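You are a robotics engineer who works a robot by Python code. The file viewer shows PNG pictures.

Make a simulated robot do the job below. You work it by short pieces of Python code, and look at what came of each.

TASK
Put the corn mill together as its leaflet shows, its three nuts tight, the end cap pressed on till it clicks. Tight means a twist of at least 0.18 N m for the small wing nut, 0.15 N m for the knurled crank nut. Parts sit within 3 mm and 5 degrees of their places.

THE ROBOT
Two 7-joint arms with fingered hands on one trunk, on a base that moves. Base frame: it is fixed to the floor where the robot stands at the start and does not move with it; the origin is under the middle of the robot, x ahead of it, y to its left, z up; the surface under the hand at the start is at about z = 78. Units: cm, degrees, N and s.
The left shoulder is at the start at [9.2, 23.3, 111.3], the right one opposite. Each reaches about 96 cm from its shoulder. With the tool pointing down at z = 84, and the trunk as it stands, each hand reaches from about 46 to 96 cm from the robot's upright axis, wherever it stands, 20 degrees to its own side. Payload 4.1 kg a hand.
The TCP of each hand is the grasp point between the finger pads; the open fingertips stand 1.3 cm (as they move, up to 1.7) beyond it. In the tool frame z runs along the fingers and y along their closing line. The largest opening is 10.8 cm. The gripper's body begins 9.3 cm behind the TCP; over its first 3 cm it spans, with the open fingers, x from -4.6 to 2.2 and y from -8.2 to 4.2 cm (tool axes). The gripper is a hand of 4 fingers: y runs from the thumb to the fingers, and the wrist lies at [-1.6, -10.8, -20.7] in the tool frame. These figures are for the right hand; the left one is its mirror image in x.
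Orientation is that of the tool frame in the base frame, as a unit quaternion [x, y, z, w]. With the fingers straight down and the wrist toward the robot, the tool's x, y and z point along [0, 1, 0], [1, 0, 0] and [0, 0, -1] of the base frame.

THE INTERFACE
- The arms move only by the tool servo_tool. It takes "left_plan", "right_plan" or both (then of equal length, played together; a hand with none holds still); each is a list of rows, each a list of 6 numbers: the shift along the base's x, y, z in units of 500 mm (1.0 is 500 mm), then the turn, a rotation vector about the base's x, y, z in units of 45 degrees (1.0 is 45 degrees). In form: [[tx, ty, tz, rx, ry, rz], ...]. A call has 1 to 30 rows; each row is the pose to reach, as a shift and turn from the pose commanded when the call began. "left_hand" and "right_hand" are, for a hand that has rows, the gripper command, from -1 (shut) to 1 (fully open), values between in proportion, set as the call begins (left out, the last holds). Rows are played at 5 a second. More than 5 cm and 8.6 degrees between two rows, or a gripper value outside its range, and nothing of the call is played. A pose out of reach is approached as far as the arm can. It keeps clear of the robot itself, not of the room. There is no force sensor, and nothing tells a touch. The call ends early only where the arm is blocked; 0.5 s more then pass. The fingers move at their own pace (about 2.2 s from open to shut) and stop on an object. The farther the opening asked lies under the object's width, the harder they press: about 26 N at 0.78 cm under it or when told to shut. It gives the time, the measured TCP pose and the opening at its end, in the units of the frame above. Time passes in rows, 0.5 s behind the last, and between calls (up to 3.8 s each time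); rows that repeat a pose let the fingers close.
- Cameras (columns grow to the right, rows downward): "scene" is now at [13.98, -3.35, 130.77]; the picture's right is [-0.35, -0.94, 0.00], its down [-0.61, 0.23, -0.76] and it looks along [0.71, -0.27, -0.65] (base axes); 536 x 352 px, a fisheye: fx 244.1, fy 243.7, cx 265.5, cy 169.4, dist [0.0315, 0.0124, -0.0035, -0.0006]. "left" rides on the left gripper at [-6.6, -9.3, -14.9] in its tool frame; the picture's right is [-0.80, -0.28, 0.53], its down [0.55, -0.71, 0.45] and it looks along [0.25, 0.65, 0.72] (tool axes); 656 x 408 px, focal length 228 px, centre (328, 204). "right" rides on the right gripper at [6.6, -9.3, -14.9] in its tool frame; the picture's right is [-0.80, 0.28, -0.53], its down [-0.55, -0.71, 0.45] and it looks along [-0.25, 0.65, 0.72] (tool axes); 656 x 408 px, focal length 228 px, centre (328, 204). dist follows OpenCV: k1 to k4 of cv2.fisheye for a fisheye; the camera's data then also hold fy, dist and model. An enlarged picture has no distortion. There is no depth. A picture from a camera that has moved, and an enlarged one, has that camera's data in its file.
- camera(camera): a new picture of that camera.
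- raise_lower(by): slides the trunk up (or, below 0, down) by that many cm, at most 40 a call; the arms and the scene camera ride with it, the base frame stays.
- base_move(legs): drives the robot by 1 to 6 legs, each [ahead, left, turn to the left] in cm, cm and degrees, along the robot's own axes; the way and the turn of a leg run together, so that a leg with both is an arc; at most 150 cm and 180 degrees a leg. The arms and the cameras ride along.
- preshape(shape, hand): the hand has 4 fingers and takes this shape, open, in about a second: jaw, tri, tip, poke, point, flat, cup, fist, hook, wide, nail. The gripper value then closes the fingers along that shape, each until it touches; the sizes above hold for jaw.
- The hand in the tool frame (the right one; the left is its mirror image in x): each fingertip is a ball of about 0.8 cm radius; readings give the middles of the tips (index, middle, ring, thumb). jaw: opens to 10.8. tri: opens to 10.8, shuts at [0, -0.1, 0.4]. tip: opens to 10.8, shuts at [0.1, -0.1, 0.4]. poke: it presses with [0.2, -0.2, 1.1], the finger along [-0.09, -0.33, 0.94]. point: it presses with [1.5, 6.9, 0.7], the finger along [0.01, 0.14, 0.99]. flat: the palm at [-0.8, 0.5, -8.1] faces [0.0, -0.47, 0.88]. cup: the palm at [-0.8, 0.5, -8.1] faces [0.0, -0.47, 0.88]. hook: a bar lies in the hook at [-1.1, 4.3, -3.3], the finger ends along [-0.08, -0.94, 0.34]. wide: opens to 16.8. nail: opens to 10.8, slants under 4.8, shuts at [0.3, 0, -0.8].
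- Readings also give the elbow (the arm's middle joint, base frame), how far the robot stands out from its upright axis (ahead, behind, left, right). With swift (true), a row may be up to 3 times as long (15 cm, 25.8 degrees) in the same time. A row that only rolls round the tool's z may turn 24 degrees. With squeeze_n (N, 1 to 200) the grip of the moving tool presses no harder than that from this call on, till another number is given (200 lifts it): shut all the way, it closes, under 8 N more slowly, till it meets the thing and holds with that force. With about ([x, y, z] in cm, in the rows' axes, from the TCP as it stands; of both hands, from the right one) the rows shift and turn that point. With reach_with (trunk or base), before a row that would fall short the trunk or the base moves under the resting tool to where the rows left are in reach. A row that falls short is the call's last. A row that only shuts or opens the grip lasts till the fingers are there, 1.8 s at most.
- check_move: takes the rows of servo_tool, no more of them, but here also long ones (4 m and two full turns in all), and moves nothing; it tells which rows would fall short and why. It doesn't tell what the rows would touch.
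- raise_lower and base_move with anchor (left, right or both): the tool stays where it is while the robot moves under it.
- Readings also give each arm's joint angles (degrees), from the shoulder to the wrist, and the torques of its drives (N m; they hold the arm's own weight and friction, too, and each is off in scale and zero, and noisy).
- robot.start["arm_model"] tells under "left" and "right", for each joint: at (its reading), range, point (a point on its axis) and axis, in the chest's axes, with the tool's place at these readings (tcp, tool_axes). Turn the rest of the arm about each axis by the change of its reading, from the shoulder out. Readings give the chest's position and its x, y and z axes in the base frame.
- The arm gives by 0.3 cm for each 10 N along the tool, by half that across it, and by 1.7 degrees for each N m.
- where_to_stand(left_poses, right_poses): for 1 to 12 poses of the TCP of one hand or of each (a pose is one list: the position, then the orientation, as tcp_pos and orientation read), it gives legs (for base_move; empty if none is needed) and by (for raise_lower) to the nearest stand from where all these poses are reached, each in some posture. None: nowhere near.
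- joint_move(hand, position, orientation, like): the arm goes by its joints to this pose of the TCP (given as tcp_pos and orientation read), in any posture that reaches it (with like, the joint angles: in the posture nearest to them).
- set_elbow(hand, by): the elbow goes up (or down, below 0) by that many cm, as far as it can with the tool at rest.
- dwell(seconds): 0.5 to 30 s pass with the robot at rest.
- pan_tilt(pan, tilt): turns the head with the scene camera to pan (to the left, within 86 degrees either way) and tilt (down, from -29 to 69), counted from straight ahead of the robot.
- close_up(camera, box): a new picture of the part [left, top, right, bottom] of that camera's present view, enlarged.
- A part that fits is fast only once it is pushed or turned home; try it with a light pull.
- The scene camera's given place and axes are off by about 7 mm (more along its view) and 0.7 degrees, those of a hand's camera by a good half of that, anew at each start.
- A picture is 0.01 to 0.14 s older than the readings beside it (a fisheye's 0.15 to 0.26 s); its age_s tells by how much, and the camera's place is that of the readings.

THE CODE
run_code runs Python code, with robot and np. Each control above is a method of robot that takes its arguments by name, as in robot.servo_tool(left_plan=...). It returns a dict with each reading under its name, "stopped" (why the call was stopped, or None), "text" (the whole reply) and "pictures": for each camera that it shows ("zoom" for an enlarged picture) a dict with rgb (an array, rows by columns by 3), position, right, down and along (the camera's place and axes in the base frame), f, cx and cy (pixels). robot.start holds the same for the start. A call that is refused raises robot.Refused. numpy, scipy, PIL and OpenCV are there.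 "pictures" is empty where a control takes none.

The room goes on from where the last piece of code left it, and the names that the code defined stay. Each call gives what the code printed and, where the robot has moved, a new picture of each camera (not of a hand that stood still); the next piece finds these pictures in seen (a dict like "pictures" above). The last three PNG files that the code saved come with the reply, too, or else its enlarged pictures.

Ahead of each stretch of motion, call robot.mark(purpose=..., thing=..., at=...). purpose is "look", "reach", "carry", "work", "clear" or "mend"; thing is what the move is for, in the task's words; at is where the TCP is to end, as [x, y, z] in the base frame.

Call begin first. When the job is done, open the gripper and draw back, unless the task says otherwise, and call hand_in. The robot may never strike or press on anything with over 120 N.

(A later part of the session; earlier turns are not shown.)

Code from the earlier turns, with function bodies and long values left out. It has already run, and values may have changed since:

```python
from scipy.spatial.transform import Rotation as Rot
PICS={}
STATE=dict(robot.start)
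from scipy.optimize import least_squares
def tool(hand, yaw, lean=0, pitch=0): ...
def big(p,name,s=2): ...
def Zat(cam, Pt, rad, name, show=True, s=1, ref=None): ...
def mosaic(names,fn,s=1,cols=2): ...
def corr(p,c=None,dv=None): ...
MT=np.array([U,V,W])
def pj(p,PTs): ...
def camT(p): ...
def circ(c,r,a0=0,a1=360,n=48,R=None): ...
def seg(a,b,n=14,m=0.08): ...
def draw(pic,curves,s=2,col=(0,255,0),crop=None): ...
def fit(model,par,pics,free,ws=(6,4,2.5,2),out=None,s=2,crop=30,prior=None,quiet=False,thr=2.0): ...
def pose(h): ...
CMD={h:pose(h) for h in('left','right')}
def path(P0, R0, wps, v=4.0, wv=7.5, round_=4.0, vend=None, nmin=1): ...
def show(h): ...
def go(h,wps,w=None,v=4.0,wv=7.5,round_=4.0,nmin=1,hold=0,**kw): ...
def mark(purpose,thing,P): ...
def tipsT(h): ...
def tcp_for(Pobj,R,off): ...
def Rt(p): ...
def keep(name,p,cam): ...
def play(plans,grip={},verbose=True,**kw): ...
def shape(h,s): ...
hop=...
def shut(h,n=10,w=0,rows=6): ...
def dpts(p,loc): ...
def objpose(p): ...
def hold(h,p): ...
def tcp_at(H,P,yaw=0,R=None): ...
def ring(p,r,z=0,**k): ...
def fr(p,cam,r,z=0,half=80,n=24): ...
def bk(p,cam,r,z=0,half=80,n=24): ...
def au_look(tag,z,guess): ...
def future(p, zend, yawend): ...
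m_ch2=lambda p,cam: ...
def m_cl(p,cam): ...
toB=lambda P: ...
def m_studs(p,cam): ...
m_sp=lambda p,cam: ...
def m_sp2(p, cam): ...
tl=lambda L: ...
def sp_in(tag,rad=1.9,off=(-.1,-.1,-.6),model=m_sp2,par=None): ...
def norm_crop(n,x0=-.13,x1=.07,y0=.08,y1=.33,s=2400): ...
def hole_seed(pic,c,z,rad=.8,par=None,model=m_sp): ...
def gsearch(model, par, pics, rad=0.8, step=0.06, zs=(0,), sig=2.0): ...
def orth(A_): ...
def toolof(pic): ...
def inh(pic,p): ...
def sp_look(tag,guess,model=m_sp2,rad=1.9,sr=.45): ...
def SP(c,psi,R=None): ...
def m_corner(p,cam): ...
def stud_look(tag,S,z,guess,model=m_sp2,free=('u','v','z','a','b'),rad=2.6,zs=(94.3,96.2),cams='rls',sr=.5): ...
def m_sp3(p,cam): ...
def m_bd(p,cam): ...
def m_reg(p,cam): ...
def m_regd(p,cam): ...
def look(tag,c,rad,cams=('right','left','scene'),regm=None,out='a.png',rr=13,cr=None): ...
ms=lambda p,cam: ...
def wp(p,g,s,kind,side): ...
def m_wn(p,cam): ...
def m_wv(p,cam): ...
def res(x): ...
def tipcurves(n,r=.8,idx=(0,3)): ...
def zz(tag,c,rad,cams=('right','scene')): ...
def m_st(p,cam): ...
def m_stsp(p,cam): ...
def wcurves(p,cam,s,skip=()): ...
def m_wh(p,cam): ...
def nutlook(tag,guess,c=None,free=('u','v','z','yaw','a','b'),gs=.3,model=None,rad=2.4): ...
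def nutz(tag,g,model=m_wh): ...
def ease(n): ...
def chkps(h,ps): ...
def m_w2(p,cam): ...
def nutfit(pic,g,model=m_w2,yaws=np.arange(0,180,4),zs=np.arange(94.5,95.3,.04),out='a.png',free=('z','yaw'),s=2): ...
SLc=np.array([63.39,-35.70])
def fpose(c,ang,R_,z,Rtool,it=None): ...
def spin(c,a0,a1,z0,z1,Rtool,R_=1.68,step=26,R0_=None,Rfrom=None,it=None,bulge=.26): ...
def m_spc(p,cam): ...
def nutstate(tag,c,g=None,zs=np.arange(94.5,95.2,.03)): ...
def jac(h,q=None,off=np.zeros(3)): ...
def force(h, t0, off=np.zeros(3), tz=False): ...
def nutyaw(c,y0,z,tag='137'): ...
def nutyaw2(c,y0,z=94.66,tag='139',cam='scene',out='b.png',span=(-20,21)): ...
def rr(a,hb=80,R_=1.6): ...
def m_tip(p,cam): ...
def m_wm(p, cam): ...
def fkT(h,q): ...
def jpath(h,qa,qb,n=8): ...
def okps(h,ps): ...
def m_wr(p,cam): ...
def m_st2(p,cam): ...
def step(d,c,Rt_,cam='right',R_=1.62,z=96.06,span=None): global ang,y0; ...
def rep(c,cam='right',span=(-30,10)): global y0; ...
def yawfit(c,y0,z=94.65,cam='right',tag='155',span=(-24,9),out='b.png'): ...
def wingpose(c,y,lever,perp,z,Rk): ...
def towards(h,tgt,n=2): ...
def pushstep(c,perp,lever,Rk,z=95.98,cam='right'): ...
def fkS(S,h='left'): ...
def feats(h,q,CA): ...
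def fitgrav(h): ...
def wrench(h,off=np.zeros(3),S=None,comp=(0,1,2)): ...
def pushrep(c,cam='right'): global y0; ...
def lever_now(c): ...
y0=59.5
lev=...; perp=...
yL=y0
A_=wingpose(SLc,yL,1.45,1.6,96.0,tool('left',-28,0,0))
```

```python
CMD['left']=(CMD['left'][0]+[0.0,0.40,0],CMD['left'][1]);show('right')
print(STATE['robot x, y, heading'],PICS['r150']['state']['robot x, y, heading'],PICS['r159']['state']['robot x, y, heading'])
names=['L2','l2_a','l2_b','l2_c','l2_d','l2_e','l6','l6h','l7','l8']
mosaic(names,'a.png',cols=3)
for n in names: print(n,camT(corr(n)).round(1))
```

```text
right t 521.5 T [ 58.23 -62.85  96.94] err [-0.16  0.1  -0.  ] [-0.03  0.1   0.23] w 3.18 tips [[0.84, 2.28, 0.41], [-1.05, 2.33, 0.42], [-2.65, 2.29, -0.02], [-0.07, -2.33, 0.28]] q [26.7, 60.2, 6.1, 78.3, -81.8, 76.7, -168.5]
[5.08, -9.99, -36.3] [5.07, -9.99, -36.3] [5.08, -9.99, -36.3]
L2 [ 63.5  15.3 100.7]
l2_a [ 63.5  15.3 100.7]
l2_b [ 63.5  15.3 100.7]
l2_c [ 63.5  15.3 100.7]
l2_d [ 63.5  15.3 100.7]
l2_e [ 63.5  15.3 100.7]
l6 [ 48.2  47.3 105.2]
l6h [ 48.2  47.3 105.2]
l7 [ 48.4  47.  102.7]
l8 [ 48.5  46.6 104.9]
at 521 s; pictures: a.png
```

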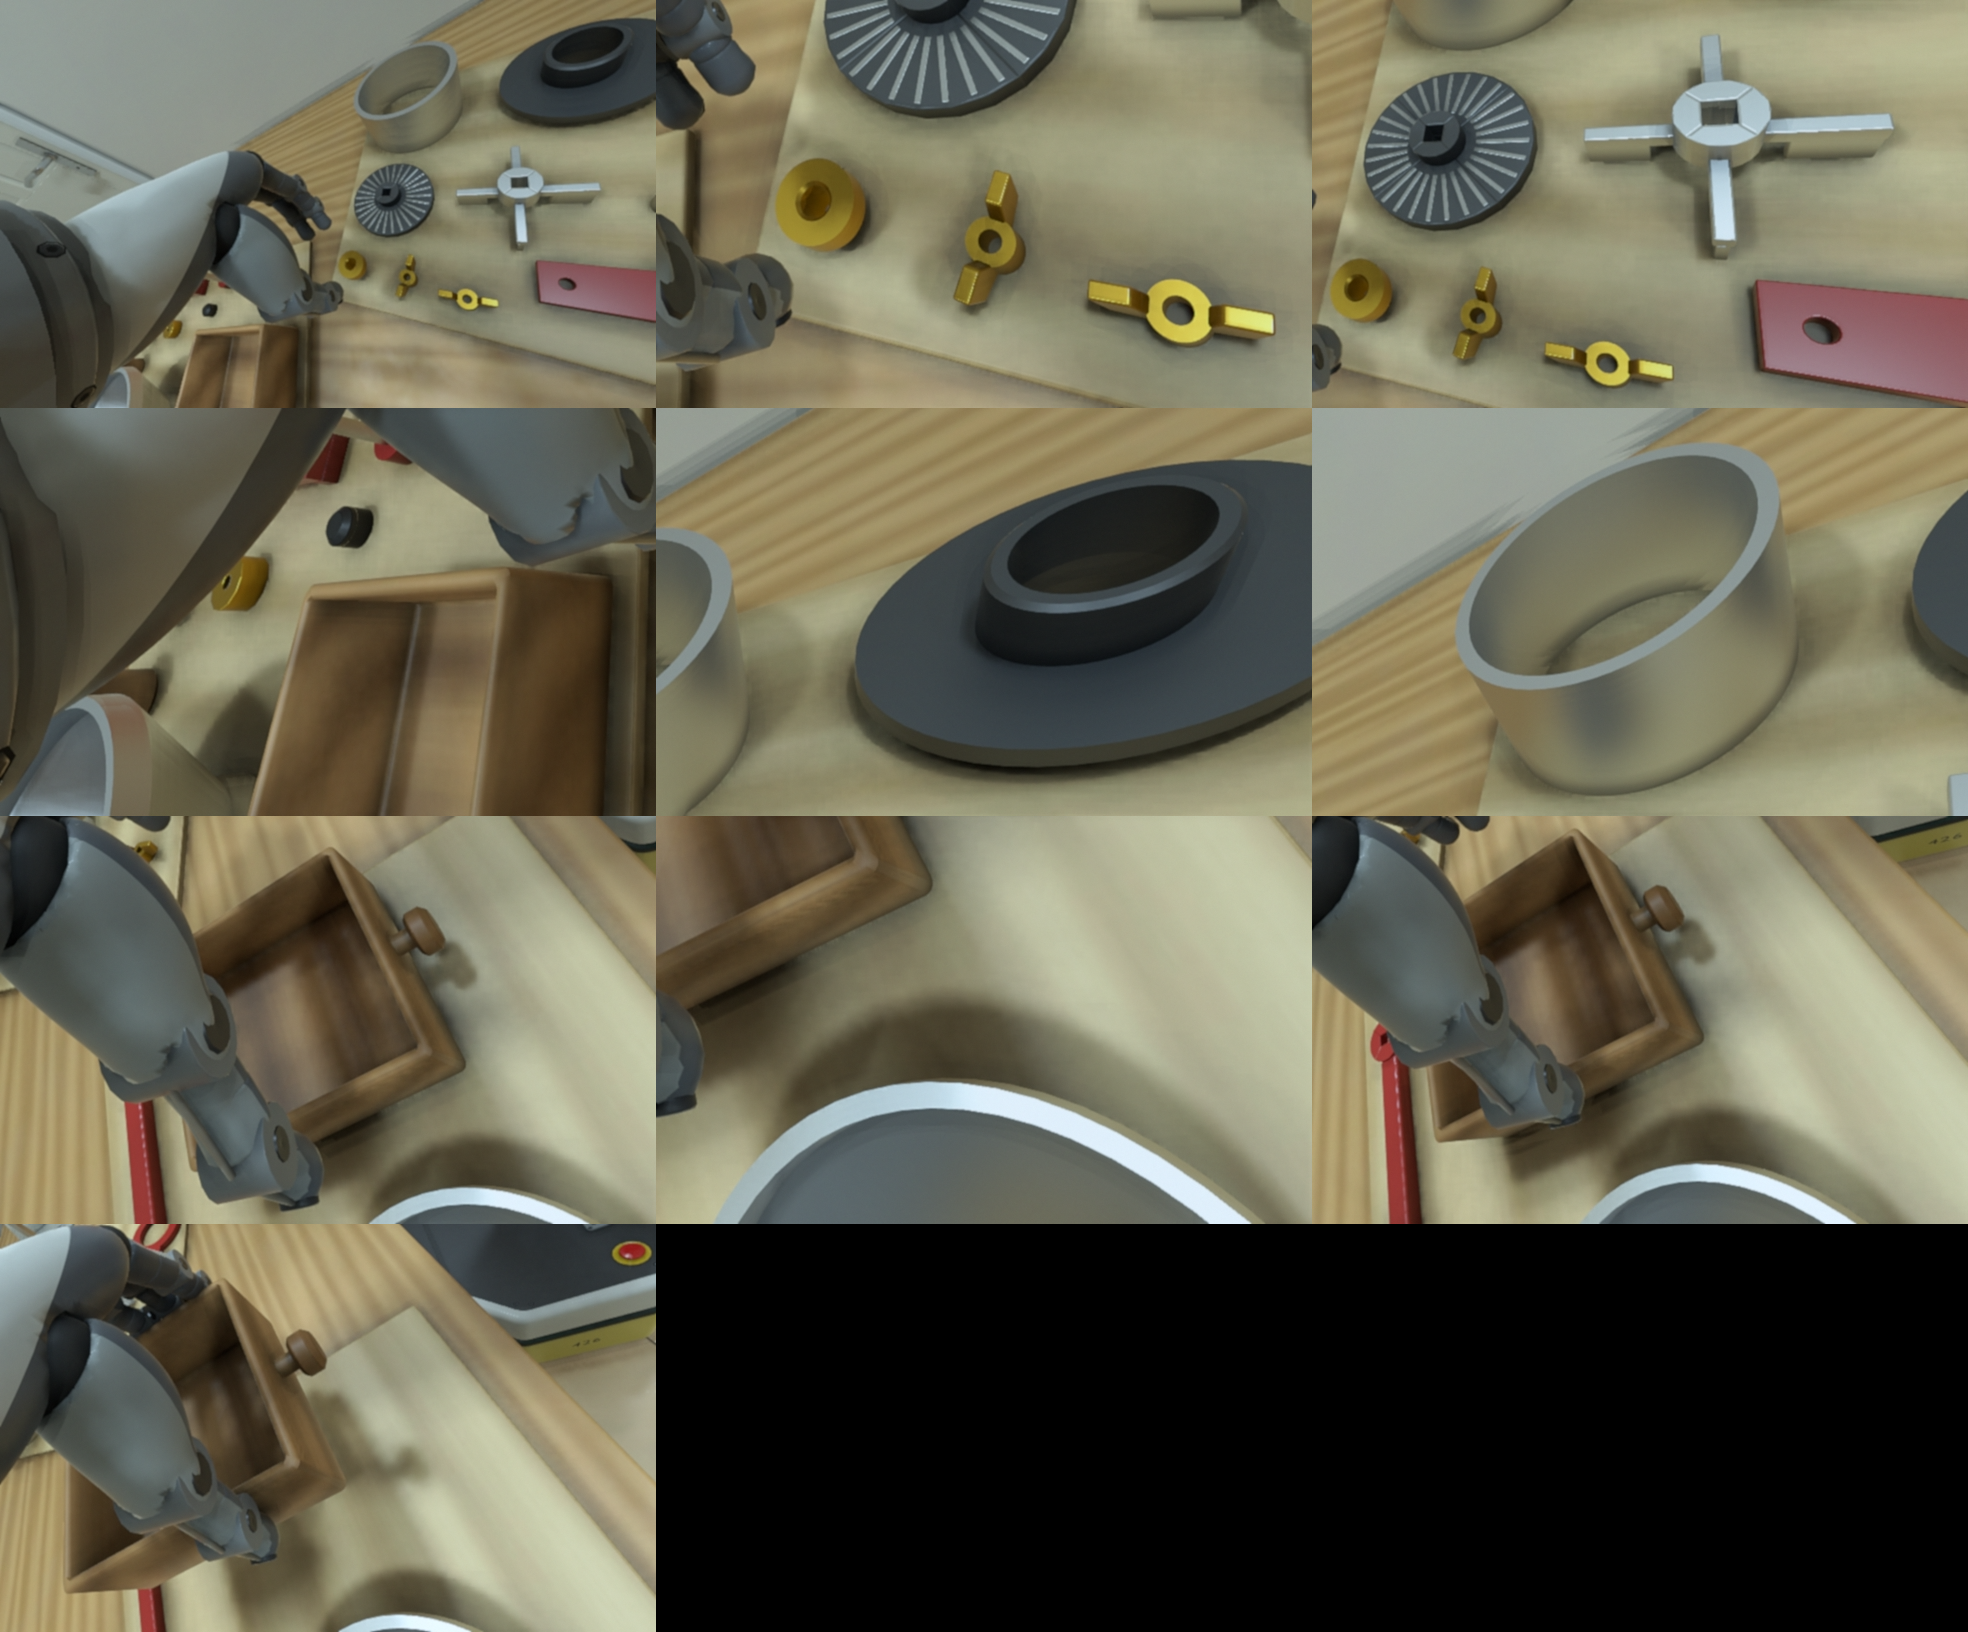

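```python
def cone_sil(cam,c,z1,r1,z2,r2,R=np.eye(3),n=10):
    # the two silhouette lines of a cone frustum (object frame c,R)
    d=R.T@(cam-c);k=(r2-r1)/(z2-z1);D=np.hypot(d[0],d[1]);rc=r1+k*(d[2]-z1);a=np.arctan2(d[1],d[0]);b=np.arccos(np.clip(rc/D,-1,1))
    return [seg(c+R@np.array([r1*np.cos(a+s*b),r1*np.sin(a+s*b),z1]),c+R@np.array([r2*np.cos(a+s*b),r2*np.sin(a+s*b),z2]),n,.1) for s in(1,-1)]
def m_hopf(p,cam):
    c=np.array([p['u'],p['v'],p['z']]);R=Rt(p)
    return [circ(c,p['R'],R=R,n=60),circ(c,p['r'],R=R,n=60),fr(p,cam,p['R'],-p['hb'],85,30),bk(p,cam,p['r'],-p['hi'],70,20),fr(p,cam,p['rn'],-p['H'],80,20)]
hp=dict(hop,hb=.9,hi=.9,rn=2.9,H=7.48)
hp=fit(m_hopf,hp,['s0_hop'],['u','v','R','r','hb','hi','rn'],ws=(6,4,3,2),out='a.png',s=3)
for nm,P_,ys in (('hop',(55,52.7,85.6),(20,-10,-40,-70,-100)),('bridge',(73,60,80.6),(20,0,-20)),('handle',(65,66,83),(20,-30,-80)),('cap',(66,46,80.3),(20,-30,-80)),('crank',(70,38,80.3),(10,-10))):
    for y in ys:
        Rk=tool('left',y);wps=[(np.array([64,0,102.]),tool('left',(y-28)/2)),(np.array(P_)+[0,0,10],Rk),(np.array(P_,float),Rk)]
        ps=path(*CMD['left'],wps,v=4.8,wv=8.4,round_=3);ok,t=okps('left',ps);print(nm,y,len(ps),ok,'' if ok else t[26:])
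```

```text
{'u': 54.92, 'v': 52.76, 'R': 6.2, 'r': 5.81, 'hb': 1.2, 'hi': 1.21, 'rn': 2.81} med px 0.21
hop 20 22 False : row 8, 9, 10, 11, 12, 13, 14, 15, 16, 17, 18, 19, 20, 21, 22 (row 8: joint 3, 4 at its end (1 is at the shoulder); short by 2.3 cm and 1.0 deg
hop -10 22 False : row 8, 9, 10, 11, 12, 13, 14, 15, 16, 17, 18, 19, 20, 21, 22 (row 8: joint 3, 4 at its end (1 is at the shoulder); short by 1.2 cm and 1.0 deg
hop -40 22 True 
hop -70 22 True 
hop -100 22 True 
bridge 20 24 False : row 9, 10, 11 (row 9: joint 3, 4 at its end (1 is at the shoulder); short by 4.8 cm and 2.0 degrees; another posture of the arm reaches the la
bridge 0 24 True 
bridge -20 24 True 
handle 20 25 False : row 8, 9, 10, 11, 12, 13, 14, 15, 16 (row 8: joint 3, 4 at its end (1 is at the shoulder); short by 1.2 cm and 1.0 degrees; another posture of
handle -30 25 True 
handle -80 25 False : row 21, 22, 23, 24, 25 (row 21: the arm is stretched; short by 1.0 cm and 0.0 degrees; no clear posture reaches the last pose from here; it do
cap 20 21 False : row 8, 9, 10, 11, 12, 13, 14, 15, 16, 17 (row 8: joint 3, 4 at its end (1 is at the shoulder); short by 1.2 cm and 1.0 degrees; another postur
cap -30 21 True 
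cap -80 21 True 
crank 10 20 False : row 9 (row 9: joint 4, 6 at its end (1 is at the shoulder); short by 1.2 cm and 1.0 degrees; another posture of the arm reaches the last pose;
crank -10 20 True
at 521 s; pictures: scene, a.png
```

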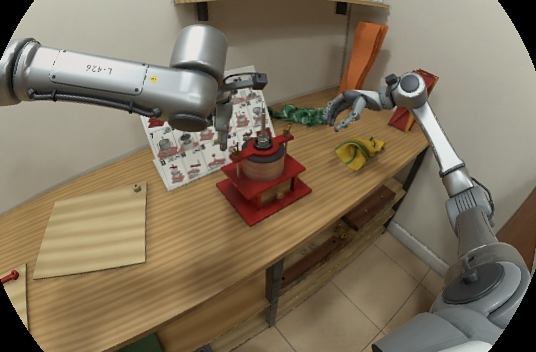

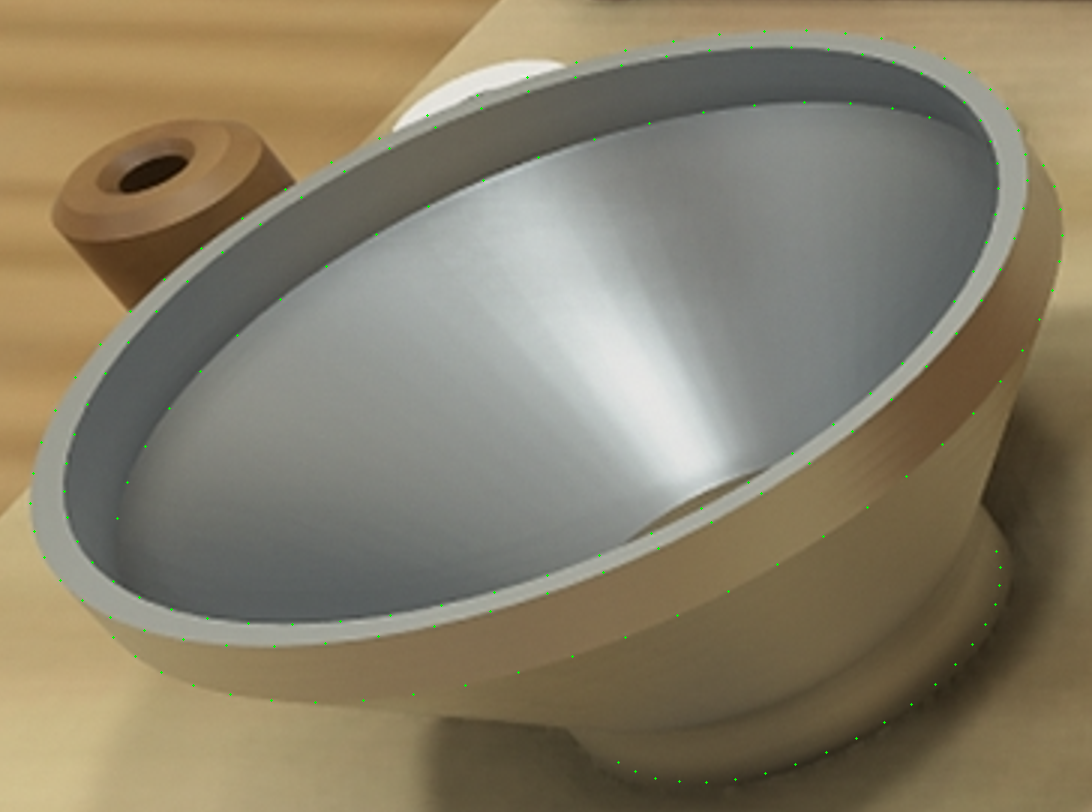

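```python
seenq=set()
for k,p in PICS.items():
    S=p.get('state',{})
    if S.get('left_shape') in('wide','jaw','tri') and (S['left_shape'],S['left_width']) not in seenq:
        seenq.add((S['left_shape'],S['left_width']));print(k,S['left_shape'],S['left_width'],S['left_fingertips'])
```

```text
S0 jaw 10.77 [[-0.99, 6.01, 0.37], [1.07, 6.07, 0.42], [2.81, 6.26, 0.02], [0.7, -6.04, 0.11]]
S2 tri 4.74 [[-0.85, 3.03, 0.4], [0.99, 3.03, 0.38], [2.74, -0.7, -6.09], [0.26, -3.18, 0.15]]
l3_f tri 1.94 [[-1.01, 1.67, 0.38], [0.91, 1.18, 0.49], [2.74, -0.7, -6.09], [0.16, -2.43, 0.43]]
r4 tri 1.52 [[-0.97, 1.48, 0.43], [0.85, 1.06, 0.35], [2.71, -0.43, -7.13], [0.05, -2.21, 0.26]]
r5 tri 1.54 [[-0.96, 1.49, 0.4], [0.85, 1.06, 0.35], [2.71, -0.43, -7.13], [0.13, -2.01, 0.28]]
r6 wide 13.18 [[-0.93, 7.42, -0.22], [0.99, 7.47, -0.31], [2.67, 7.37, -0.68], [0.86, -7.31, -0.45]]
l7 wide 11.66 [[-0.84, 6.4, 0.3], [0.99, 6.65, 0.19], [2.65, 6.67, -0.24], [0.86, -6.31, 0.0]]
l8 wide 10.38 [[-0.88, 6.46, 0.08], [0.97, 6.08, 0.35], [2.73, 5.99, 0.05], [0.69, -5.92, 0.18]]
r9 wide 10.54 [[-0.93, 6.48, 0.25], [0.84, 5.9, 0.46], [2.71, 6.11, 0.04], [0.69, -5.92, 0.18]]
r10 wide 12.87 [[-0.98, 7.23, -0.16], [1.09, 7.23, -0.12], [2.81, 7.14, -0.61], [0.88, -7.03, -0.36]]
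l11 wide 10.2 [[-0.92, 6.68, 0.2], [0.97, 5.88, 0.49], [2.67, 5.8, 0.0], [0.84, -6.2, 0.13]]
l12 wide 10.21 [[-0.93, 6.47, 0.25], [0.89, 5.77, 0.44], [2.67, 5.8, 0.0], [0.84, -6.2, 0.13]]
l13 wide 10.14 [[-0.95, 5.9, 0.4], [0.87, 5.73, 0.44], [2.65, 5.71, 0.04], [0.62, -6.06, 0.14]]
l14 wide 10.17 [[-0.95, 5.9, 0.4], [0.89, 5.68, 0.54], [2.68, 5.68, 0.05], [0.62, -6.06, 0.14]]
s15 wide 12.79 [[-0.9, 7.19, -0.18], [1.0, 7.21, -0.08], [2.83, 7.15, -0.58], [0.86, -7.16, -0.37]]
l55 wide 15.68 [[-0.74, 9.05, -1.89], [0.98, 8.44, -1.52], [2.81, 8.26, -1.7], [1.0, -8.88, -1.53]]
l56 wide 10.56 [[-0.93, 6.32, 0.13], [0.98, 6.37, 0.37], [2.78, 6.0, -0.03], [0.69, -5.96, 0.22]]
r57m wide 10.57 [[-0.93, 6.32, 0.13], [0.91, 6.36, 0.43], [2.57, 5.97, 0.05], [0.68, -5.92, 0.16]]
at 521 s; pictures: none, as the robot has not moved
```

```python
GW=np.array([0.9,0.0,-0.1]);RH=tool('left',-48,5,1)
PH=tcp_for([54.92,52.76,86.06-0.65],RH,GW);print(PH)
wps=[(np.array([66,-12,101.]),tool('left',-36)),(np.array([64,22,98.]),tool('left',-45)),(PH+[0,-1,7],RH),(PH+[0,0,3],RH)]
ps=path(*CMD['left'],wps,v=4.4,round_=4);ok=okps('left',ps);print(len(ps),ok)
if ok[0]:
    mark('reach','hopper',PH);shape('left','wide');play({'left':ps},{'left':14.6})
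    keep('L160',seen['left'],'left') if False else None
    Zat('left',(54.92,52.76,85),8.5,'l160',False);keep('L160',robot.camera(camera='left')['pictures']['left'],'left');mosaic(['l160'],'a.png',s=2)
```

```text
[54.25 52.15 85.39]
23 (True, 'every row is in reach')
left t 522.4 T [ 63.11 -32.89 100.51] err [0.04 0.01 0.03] [ 0.25  0.07 -0.15] w 15.62 tips [[-0.8, 8.91, -1.7], [0.99, 8.5, -1.5], [2.84, 8.31, -1.73], [1.01, -8.89, -1.37]] q [115.0, 35.3, -94.5, 113.2, 71.8, -65.9, 96.6]
left t 527.6 T [54.15 52.24 88.3 ] err [-0.1   0.09 -0.09] [-0.19 -0.03  0.19] w 14.47 tips [[-0.79, 8.07, -0.81], [1.01, 8.13, -0.85], [2.84, 8.1, -1.25], [1.04, -8.11, -0.82]] q [114.3, 137.3, -122.1, 94.8, 128.8, -70.5, -61.0]
at 528 s; pictures: scene, left, a.png
```

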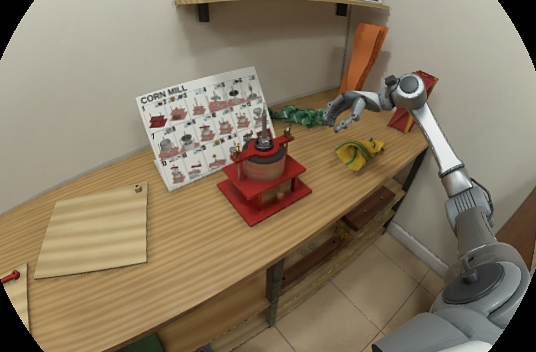

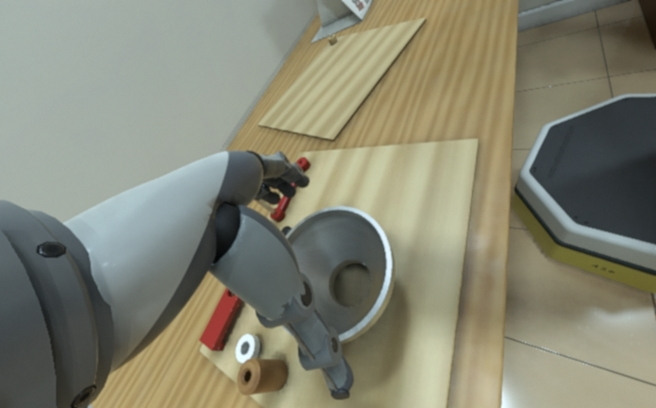

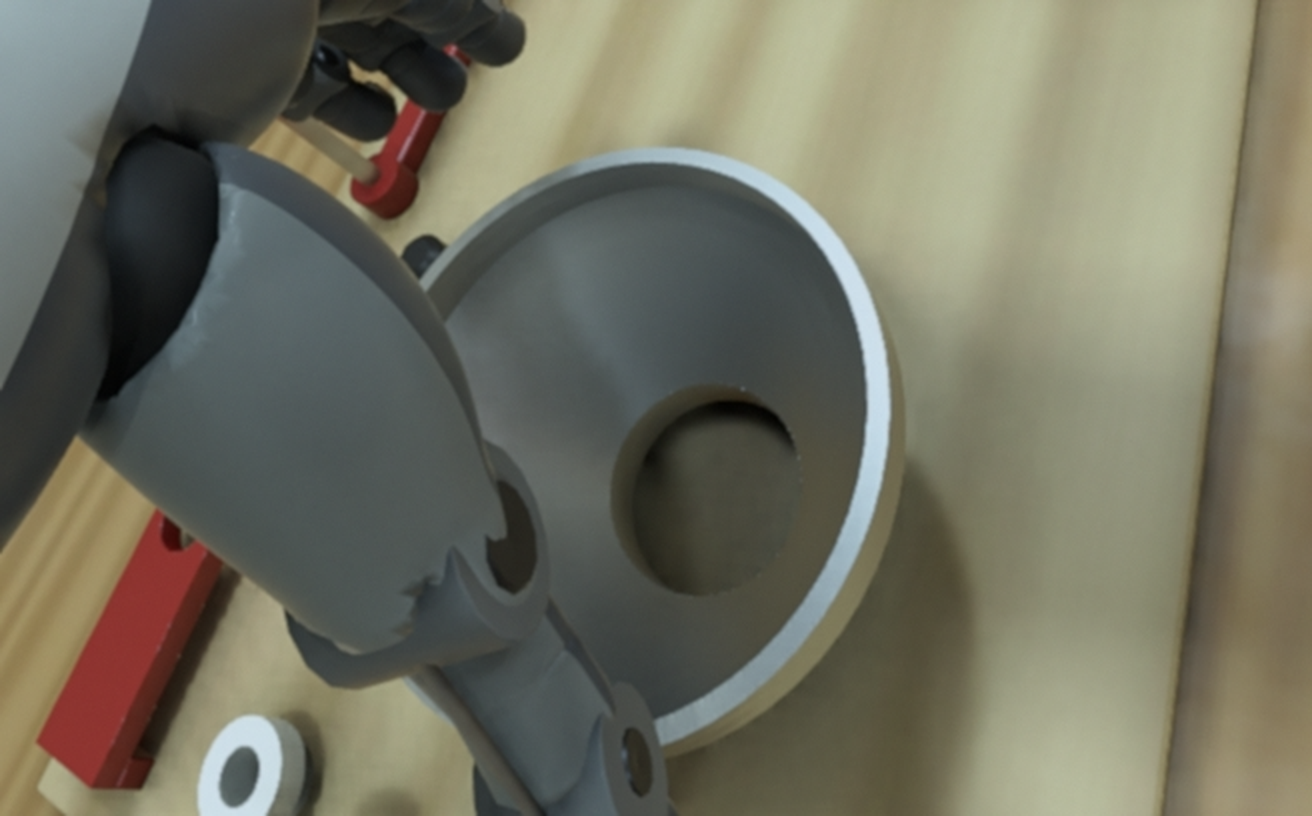

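```python
def m_hopl(p,cam):
    c=np.array([p['u'],p['v'],p['z']]);R=Rt(p);a0,a1=p.get('arc',(140,335))
    return [circ(c,p['R'],a0,a1,50,R),circ(c,p['r'],a0,a1,50,R),circ(dpts(p,[[0,0,-p['hn']]])[0],p['ri'],0,360,40,R)]
h1=dict(hp,hn=6.4,ri=2.5)
h1=gsearch(m_hopl,h1,['l160'],rad=.6,step=.05)
h1=fit(m_hopl,h1,['l160'],['u','v','z','hn','ri'],ws=(6,4,3,2),out='a.png',s=2,crop=60);print(inh('l160',h1),toolof('l160')[0])
Zat('left',(65,63,81),4.5,'l160a',False);Zat('left',(72,62,80),5,'l160b',False);Zat('left',(69,41,81),6,'l160c',False)
mosaic(['l160a','l160b','l160c'],'b.png')
```

```text
{'u': 55.13, 'v': 52.81, 'z': 86.08, 'hn': 5.97, 'ri': 2.55} med px 0.23
[1.17 0.2  2.17] [54.23 52.34 88.34]
at 528 s; pictures: a.png, b.png
```

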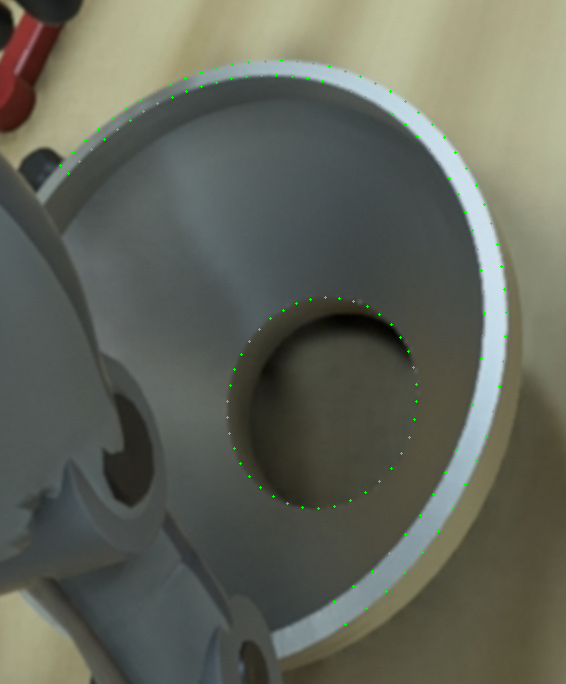

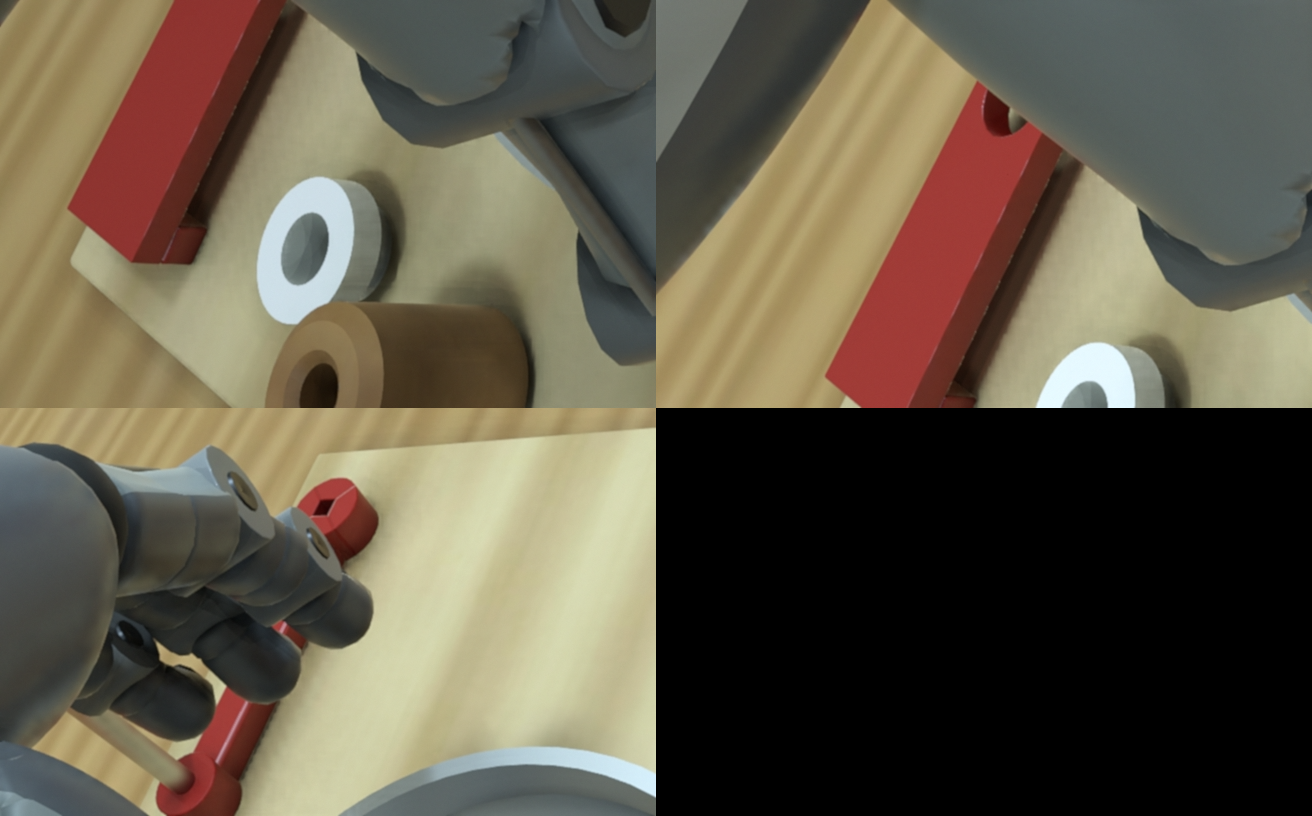

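```python
P0,R0=CMD['left'];P1=P0+MT@(R0@np.array([0.27,0.15,2.92]))
go('left',[(P1,R0)],v=1.0)
shut('left',18,rows=5)
mark('carry','hopper',[63.5,-43.5,100.6])
go('left',[(P1+[0,0,2],R0)],v=.8)
Zat('left',(55.1,52.8,87),8.5,'l161',False)
h2=gsearch(m_hopl,dict(h1,z=88.08,a=0,b=0),['l161'],rad=.6,step=.05)
h2=fit(m_hopl,h2,['l161'],['u','v','z','a','b'],ws=(6,4,3,2),out='a.png',s=2,crop=160);print(inh('l161',h2))
```

```text
left t 529.6 T [54.5  52.01 85.31] err [ 0.11 -0.   -0.15] [-0.16  0.12  0.07] w 14.47 tips [[-0.79, 8.07, -0.81], [1.01, 8.13, -0.85], [2.84, 8.1, -1.25], [1.04, -8.11, -0.82]] q [112.0, 134.9, -126.5, 94.2, 132.0, -65.0, -65.0]
left t 532.4 T [54.38 51.99 85.78] err [-0.01 -0.03  0.32] [-0.29 -0.09  0.2 ] w 12.8 tips [[-0.88, 6.19, 0.39], [0.99, 6.21, 0.26], [2.72, 5.9, -0.05], [0.91, -7.48, -0.41]] q [111.9, 134.9, -126.1, 94.3, 132.1, -65.3, -65.0]
left t 533.9 T [54.4  52.16 87.47] err [0.01 0.14 0.01] [-0.19 -0.03  0.3 ] w 4.28 tips [[-0.8, 2.22, 0.3], [0.96, 3.11, 0.38], [2.67, 5.3, 0.12], [0.13, -2.32, 0.3]] q [110.6, 135.4, -122.3, 94.8, 131.7, -67.2, -63.1]
{'u': 55.41, 'v': 52.49, 'z': 88.1, 'a': 3.24, 'b': -0.35} med px 0.26
[ 0.94  0.31 -0.83]
at 534 s; pictures: scene, left, a.png
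```

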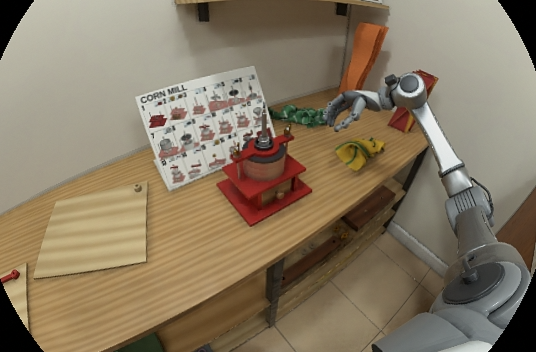

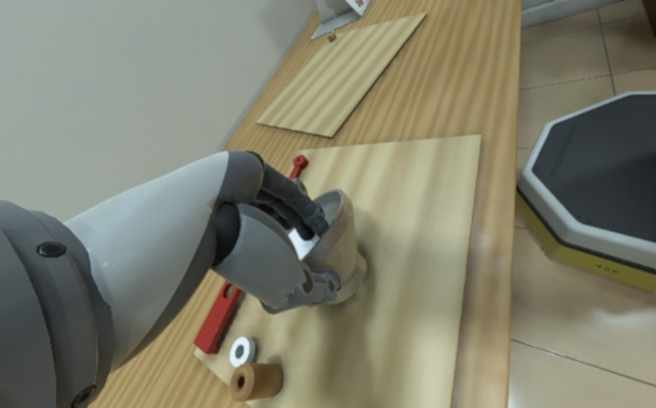

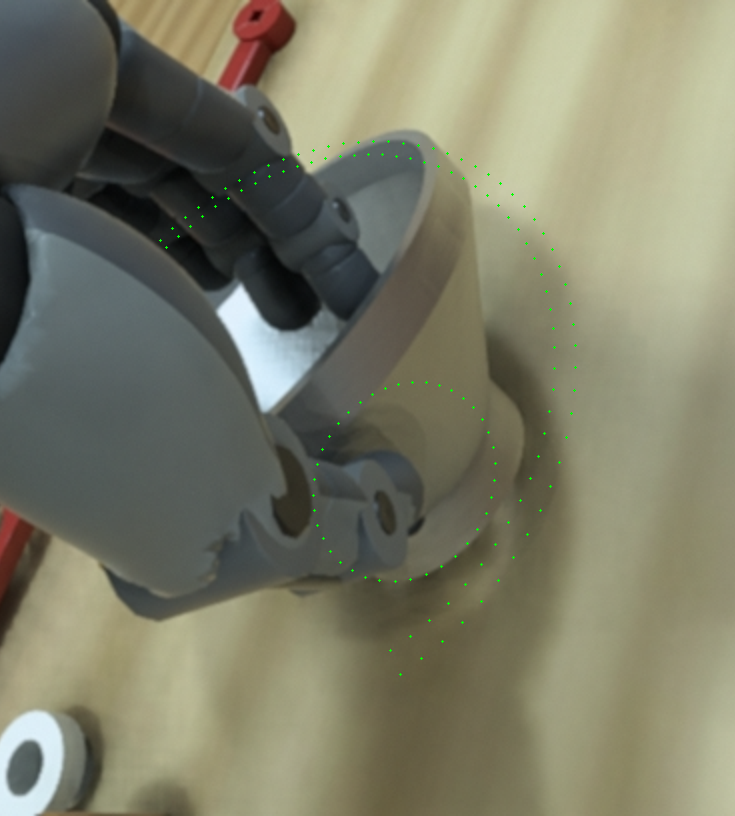

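```python
Zat('left',(56.5,51,83.5),7,'l162',False);big(PICS['l162'],'a.png',2);print(tipsT('left'),wrench('left'))
```

```text
[[55.29 49.96 87.29]
 [57.18 50.47 87.07]
 [59.93 50.02 87.22]
 [52.92 53.94 87.11]] (array([-0.06,  0.09,  0.65]), array([ 0.33, -0.43,  0.06, -0.41,  0.09, -0.04, -0.05]))
at 534 s; pictures: a.png
```

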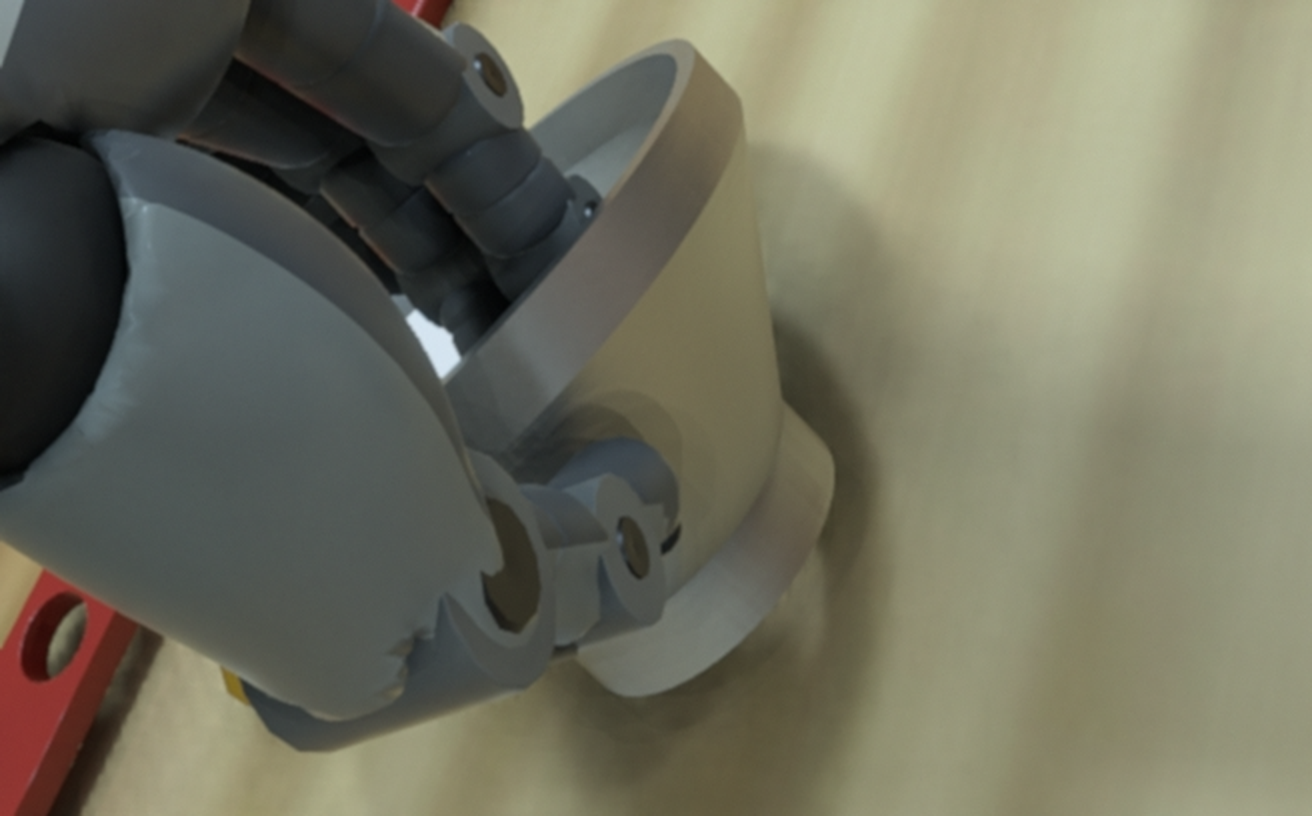

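```python
r=robot.camera(camera='left');print([k for k in r],r['text'][:300])
E=dict(top=[(533,128),(600,77),(650,48),(680,40),(695,55),(688,100),(650,160),(600,222),(530,300),(450,378)],band=[(743,105),(735,160),(690,235),(620,325),(560,395),(510,445)],neck=[(833,480),(810,555),(760,620),(700,672),(640,696),(605,688)])
from scipy.spatial import cKDTree
pc=corr('l162')
def res(x):
    p=dict(u=x[0],v=x[1],z=x[2],a=x[3],b=x[4]);out=[]
    for k,(r_,z_) in dict(top=(6.2,0),band=(6.2,-1.2),neck=(x[5],-7.48)).items():
        Q=pj(pc,ring(p,r_,z_,n=1500));out+=list(cKDTree(Q).query(np.array(E[k])/2)[0])
    return np.r_[out,(x[5]-2.9)*5]
so=least_squares(res,[57,50.5,85.5,20,20,2.9],diff_step=1e-3);print(so.x,np.abs(so.fun).mean())
h3=dict(hp,u=so.x[0],v=so.x[1],z=so.x[2],a=so.x[3],b=so.x[4],rn=so.x[5])
cam=camT(pc);draw('l162',[ring(h3,6.2,0,n=80),ring(h3,6.2,-1.2,n=80),ring(h3,h3['rn'],-7.48,n=40),ring(h3,h3['rn'],-6.0,n=40)],2).save('a.png')
nk=ring(h3,h3['rn'],-7.48,n=200);print('lowest neck',nk[nk[:,2].argmin()],'axis',Rt(h3)[:,2],np.degrees(np.arccos(Rt(h3)[2,2])));rm=ring(h3,6.2,-1.2,n=200);print(rm[rm[:,2].argmin()])
```

```text
['stopped', 'text', 'taken', 'pictures'] taken
[ 41.4   53.29  96.23  22.83 -19.41   6.39] 13.763646280733235
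lowest neck [40.27 51.82 86.57] axis [-0.31 -0.39  0.87] 29.623215895167895
[38.44 49.51 92.13]
at 534 s; pictures: a.png
```

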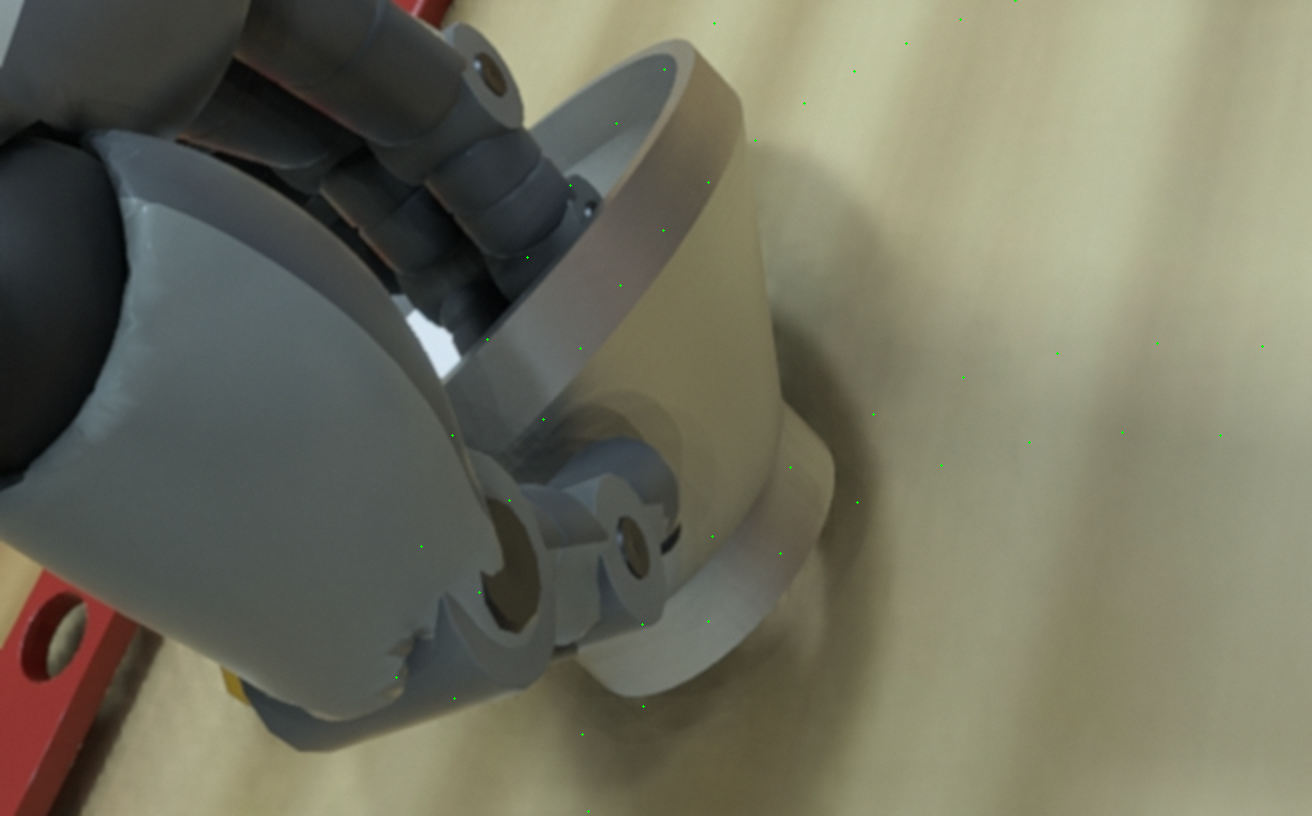

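```python
best=None;rng=np.random.default_rng(0)
for k in range(25):
    x0=np.array([58,49.5,86,22,20,2.9])+rng.normal(size=6)*[1,1,.6,8,8,0]
    so=least_squares(res,x0,bounds=([54,45,83,-10,-10,2.7],[63,54,90,55,55,3.1]),x_scale=[.2,.2,.2,2,2,.1],diff_step=2e-4)
    if best is None or so.cost<best.cost: best=so
so=best;print(so.x,np.abs(so.fun).mean())
h3=dict(hp,u=so.x[0],v=so.x[1],z=so.x[2],a=so.x[3],b=so.x[4],rn=so.x[5])
draw('l162',[ring(h3,6.2,0,n=80),ring(h3,6.2,-1.2,n=80),ring(h3,h3['rn'],-7.48,n=40),ring(h3,h3['rn'],-6.0,n=40)],2).save('a.png')
nk=ring(h3,h3['rn'],-7.48,n=200);print('lowest neck',nk[nk[:,2].argmin()],'axis',Rt(h3)[:,2],np.degrees(np.arccos(Rt(h3)[2,2])));rm=ring(h3,6.2,-1.2,n=200);print(rm[rm[:,2].argmin()])
```

```text
[59.51 50.06 86.25 17.59 30.52  2.99] 0.5953566932935644
lowest neck [57.97 51.02 78.4 ] axis [ 0.48 -0.3   0.82] 34.79938615137224
[63.24 47.72 81.73]
at 534 s; pictures: a.png
```

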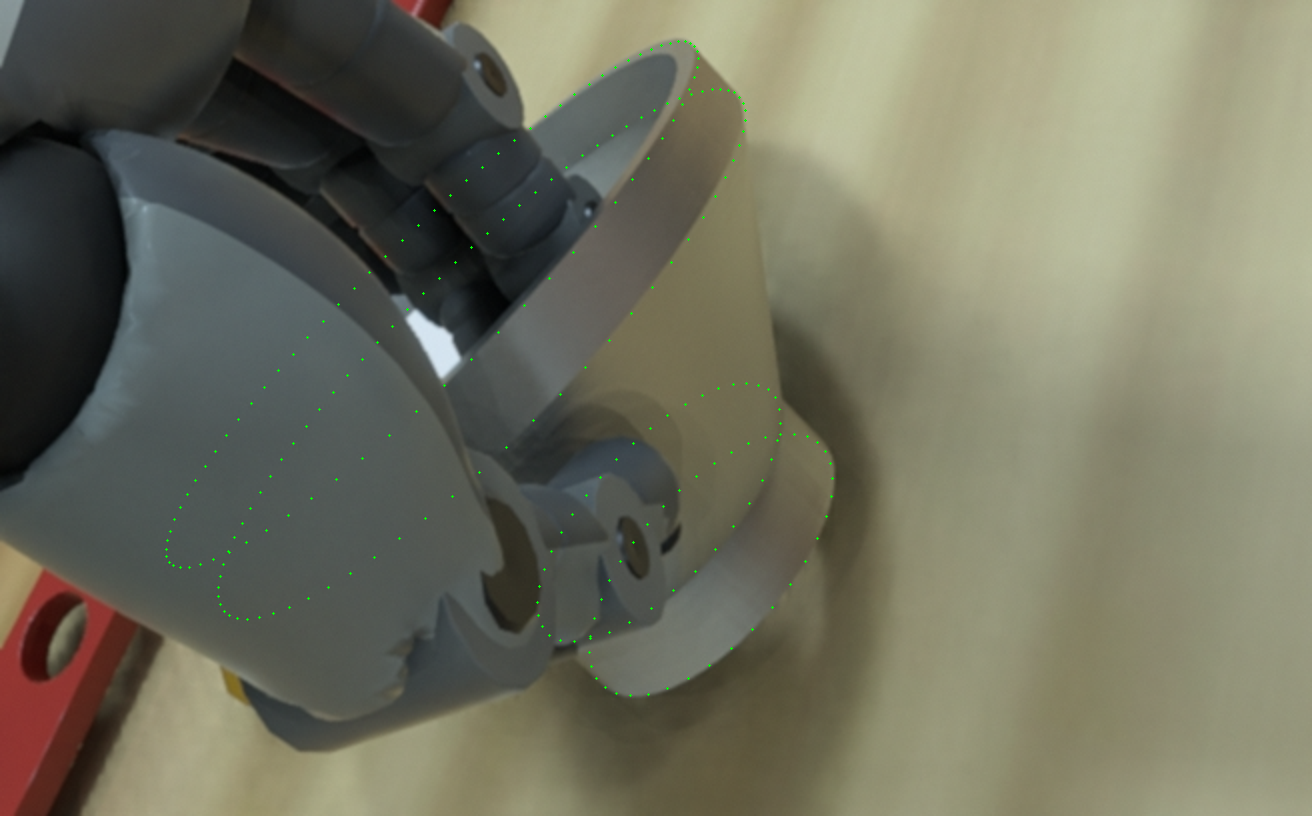

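```python
h3['yaw']=0;H=hold('left',h3);Ph_,Rh_=objpose(h3)
Rw0=Rt(h3);ax=np.cross(Rw0[:,2],[0,0,1.]);angl=np.arccos(Rw0[2,2]);ax/=np.linalg.norm(ax);piv=nk[nk[:,2].argmin()]
def rollpose(t,dz):
    Q=Rot.from_rotvec(ax*angl*t).as_matrix();return tcp_at(H,piv+Q@(Ph_-piv)+[0,0,dz],R=MT.T@(Q@Rw0))
ps=[rollpose(t,1.8*t*t) for t in ease(9)];print(ps[-1][0],okps('left',ps))
Rw1=Rot.from_rotvec(ax*angl).as_matrix()@Rw0;hy=np.degrees(np.arctan2(Rw1[1,0],Rw1[0,0]));print(hy,MT@ps[-1][1])
```

```text
[50.55 54.41 85.61] (True, 'every row is in reach')
-4.83400759106732 [[ 0.74  0.51  0.43]
 [ 0.67 -0.65 -0.37]
 [ 0.09  0.56 -0.82]]
at 534 s; pictures: scene, left
```

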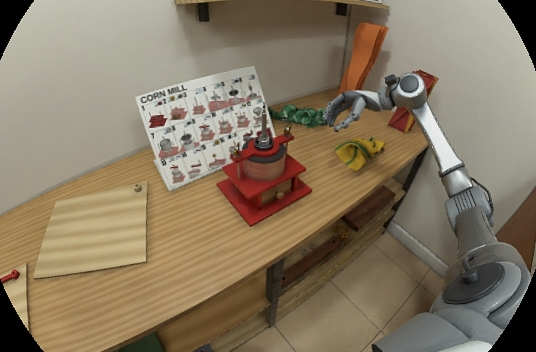

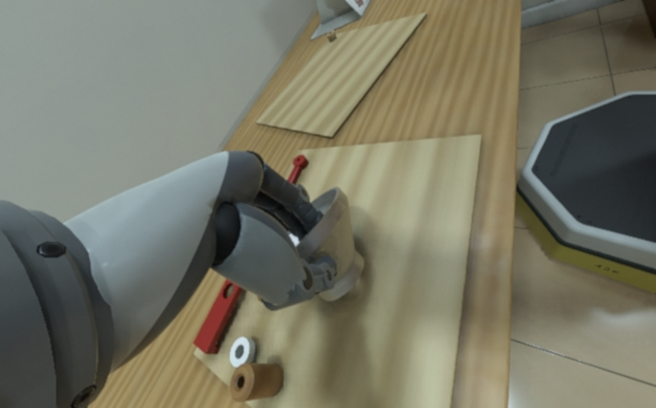

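```python
mark('mend','hopper',ps[-1][0])
play({'left':ps+[ps[-1]]},{'left':0},squeeze_n=26)
def hop_pred(): 
    P,R=pose('left');Rw=MT@R@H[1];c=P+MT@(R@H[0]);a,b,_=Rot.from_matrix(Rw).as_euler('xyz',degrees=True)
    z=Rw[:,2];return dict(h3,u=c[0],v=c[1],z=c[2],a=-np.degrees(np.arcsin(z[1])),b=np.degrees(np.arctan2(z[0],z[2])),yaw=0)
g=hop_pred();Zat('left',(g['u']-2,g['v']+.5,g['z']-3),7,'l163',False)
def m_hopw(p,cam):
    q0=p.get('ref',p);c=np.array([p['u'],p['v'],p['z']]);R=Rt(p);d=Rt(q0).T@(cam-np.array([q0['u'],q0['v'],q0['z']]));az=np.degrees(np.arctan2(d[1],d[0]))
    cc=lambda z: dpts(p,[[0,0,z]])[0]
    return [circ(c,6.2,az-5,az+110,30,R),circ(cc(-1.2),6.2,az-5,az+70,20,R),circ(cc(-7.48),2.97,az-65,az+80,24,R),circ(cc(-6.0),2.97,az-10,az+70,10,R),cone_sil(cam,c,-1.2,6.2,-6.0,2.97,R)[0]]
g['ref']=dict(g);draw('l163',m_hopw(g,camT(corr('l163'))),2).save('b.png')
h4=fit(m_hopw,g,['l163'],['u','v','z','a','b'],ws=(10,8,6,4,3,2),out='a.png',s=2,crop=100);print(inh('l163',h4),H[0])
```

```text
left t 536.6 T [50.66 54.47 85.36] err [ 0.11  0.05 -0.25] [ 0.05  0.25 -0.1 ] w 0.56 tips [[-1.06, 0.1, 0.35], [0.83, 0.65, 0.42], [2.72, 2.8, -0.12], [-0.15, -1.17, 0.11]] q [119.6, 146.8, -133.0, 76.3, 161.2, -75.9, -101.4]
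{'u': 55.9, 'v': 52.26, 'z': 87.12, 'a': -1.22, 'b': 2.18} med px 0.2
[2.58 5.14 1.59] [2.59 4.85 1.07]
at 537 s; pictures: scene, left, b.png, a.png
```

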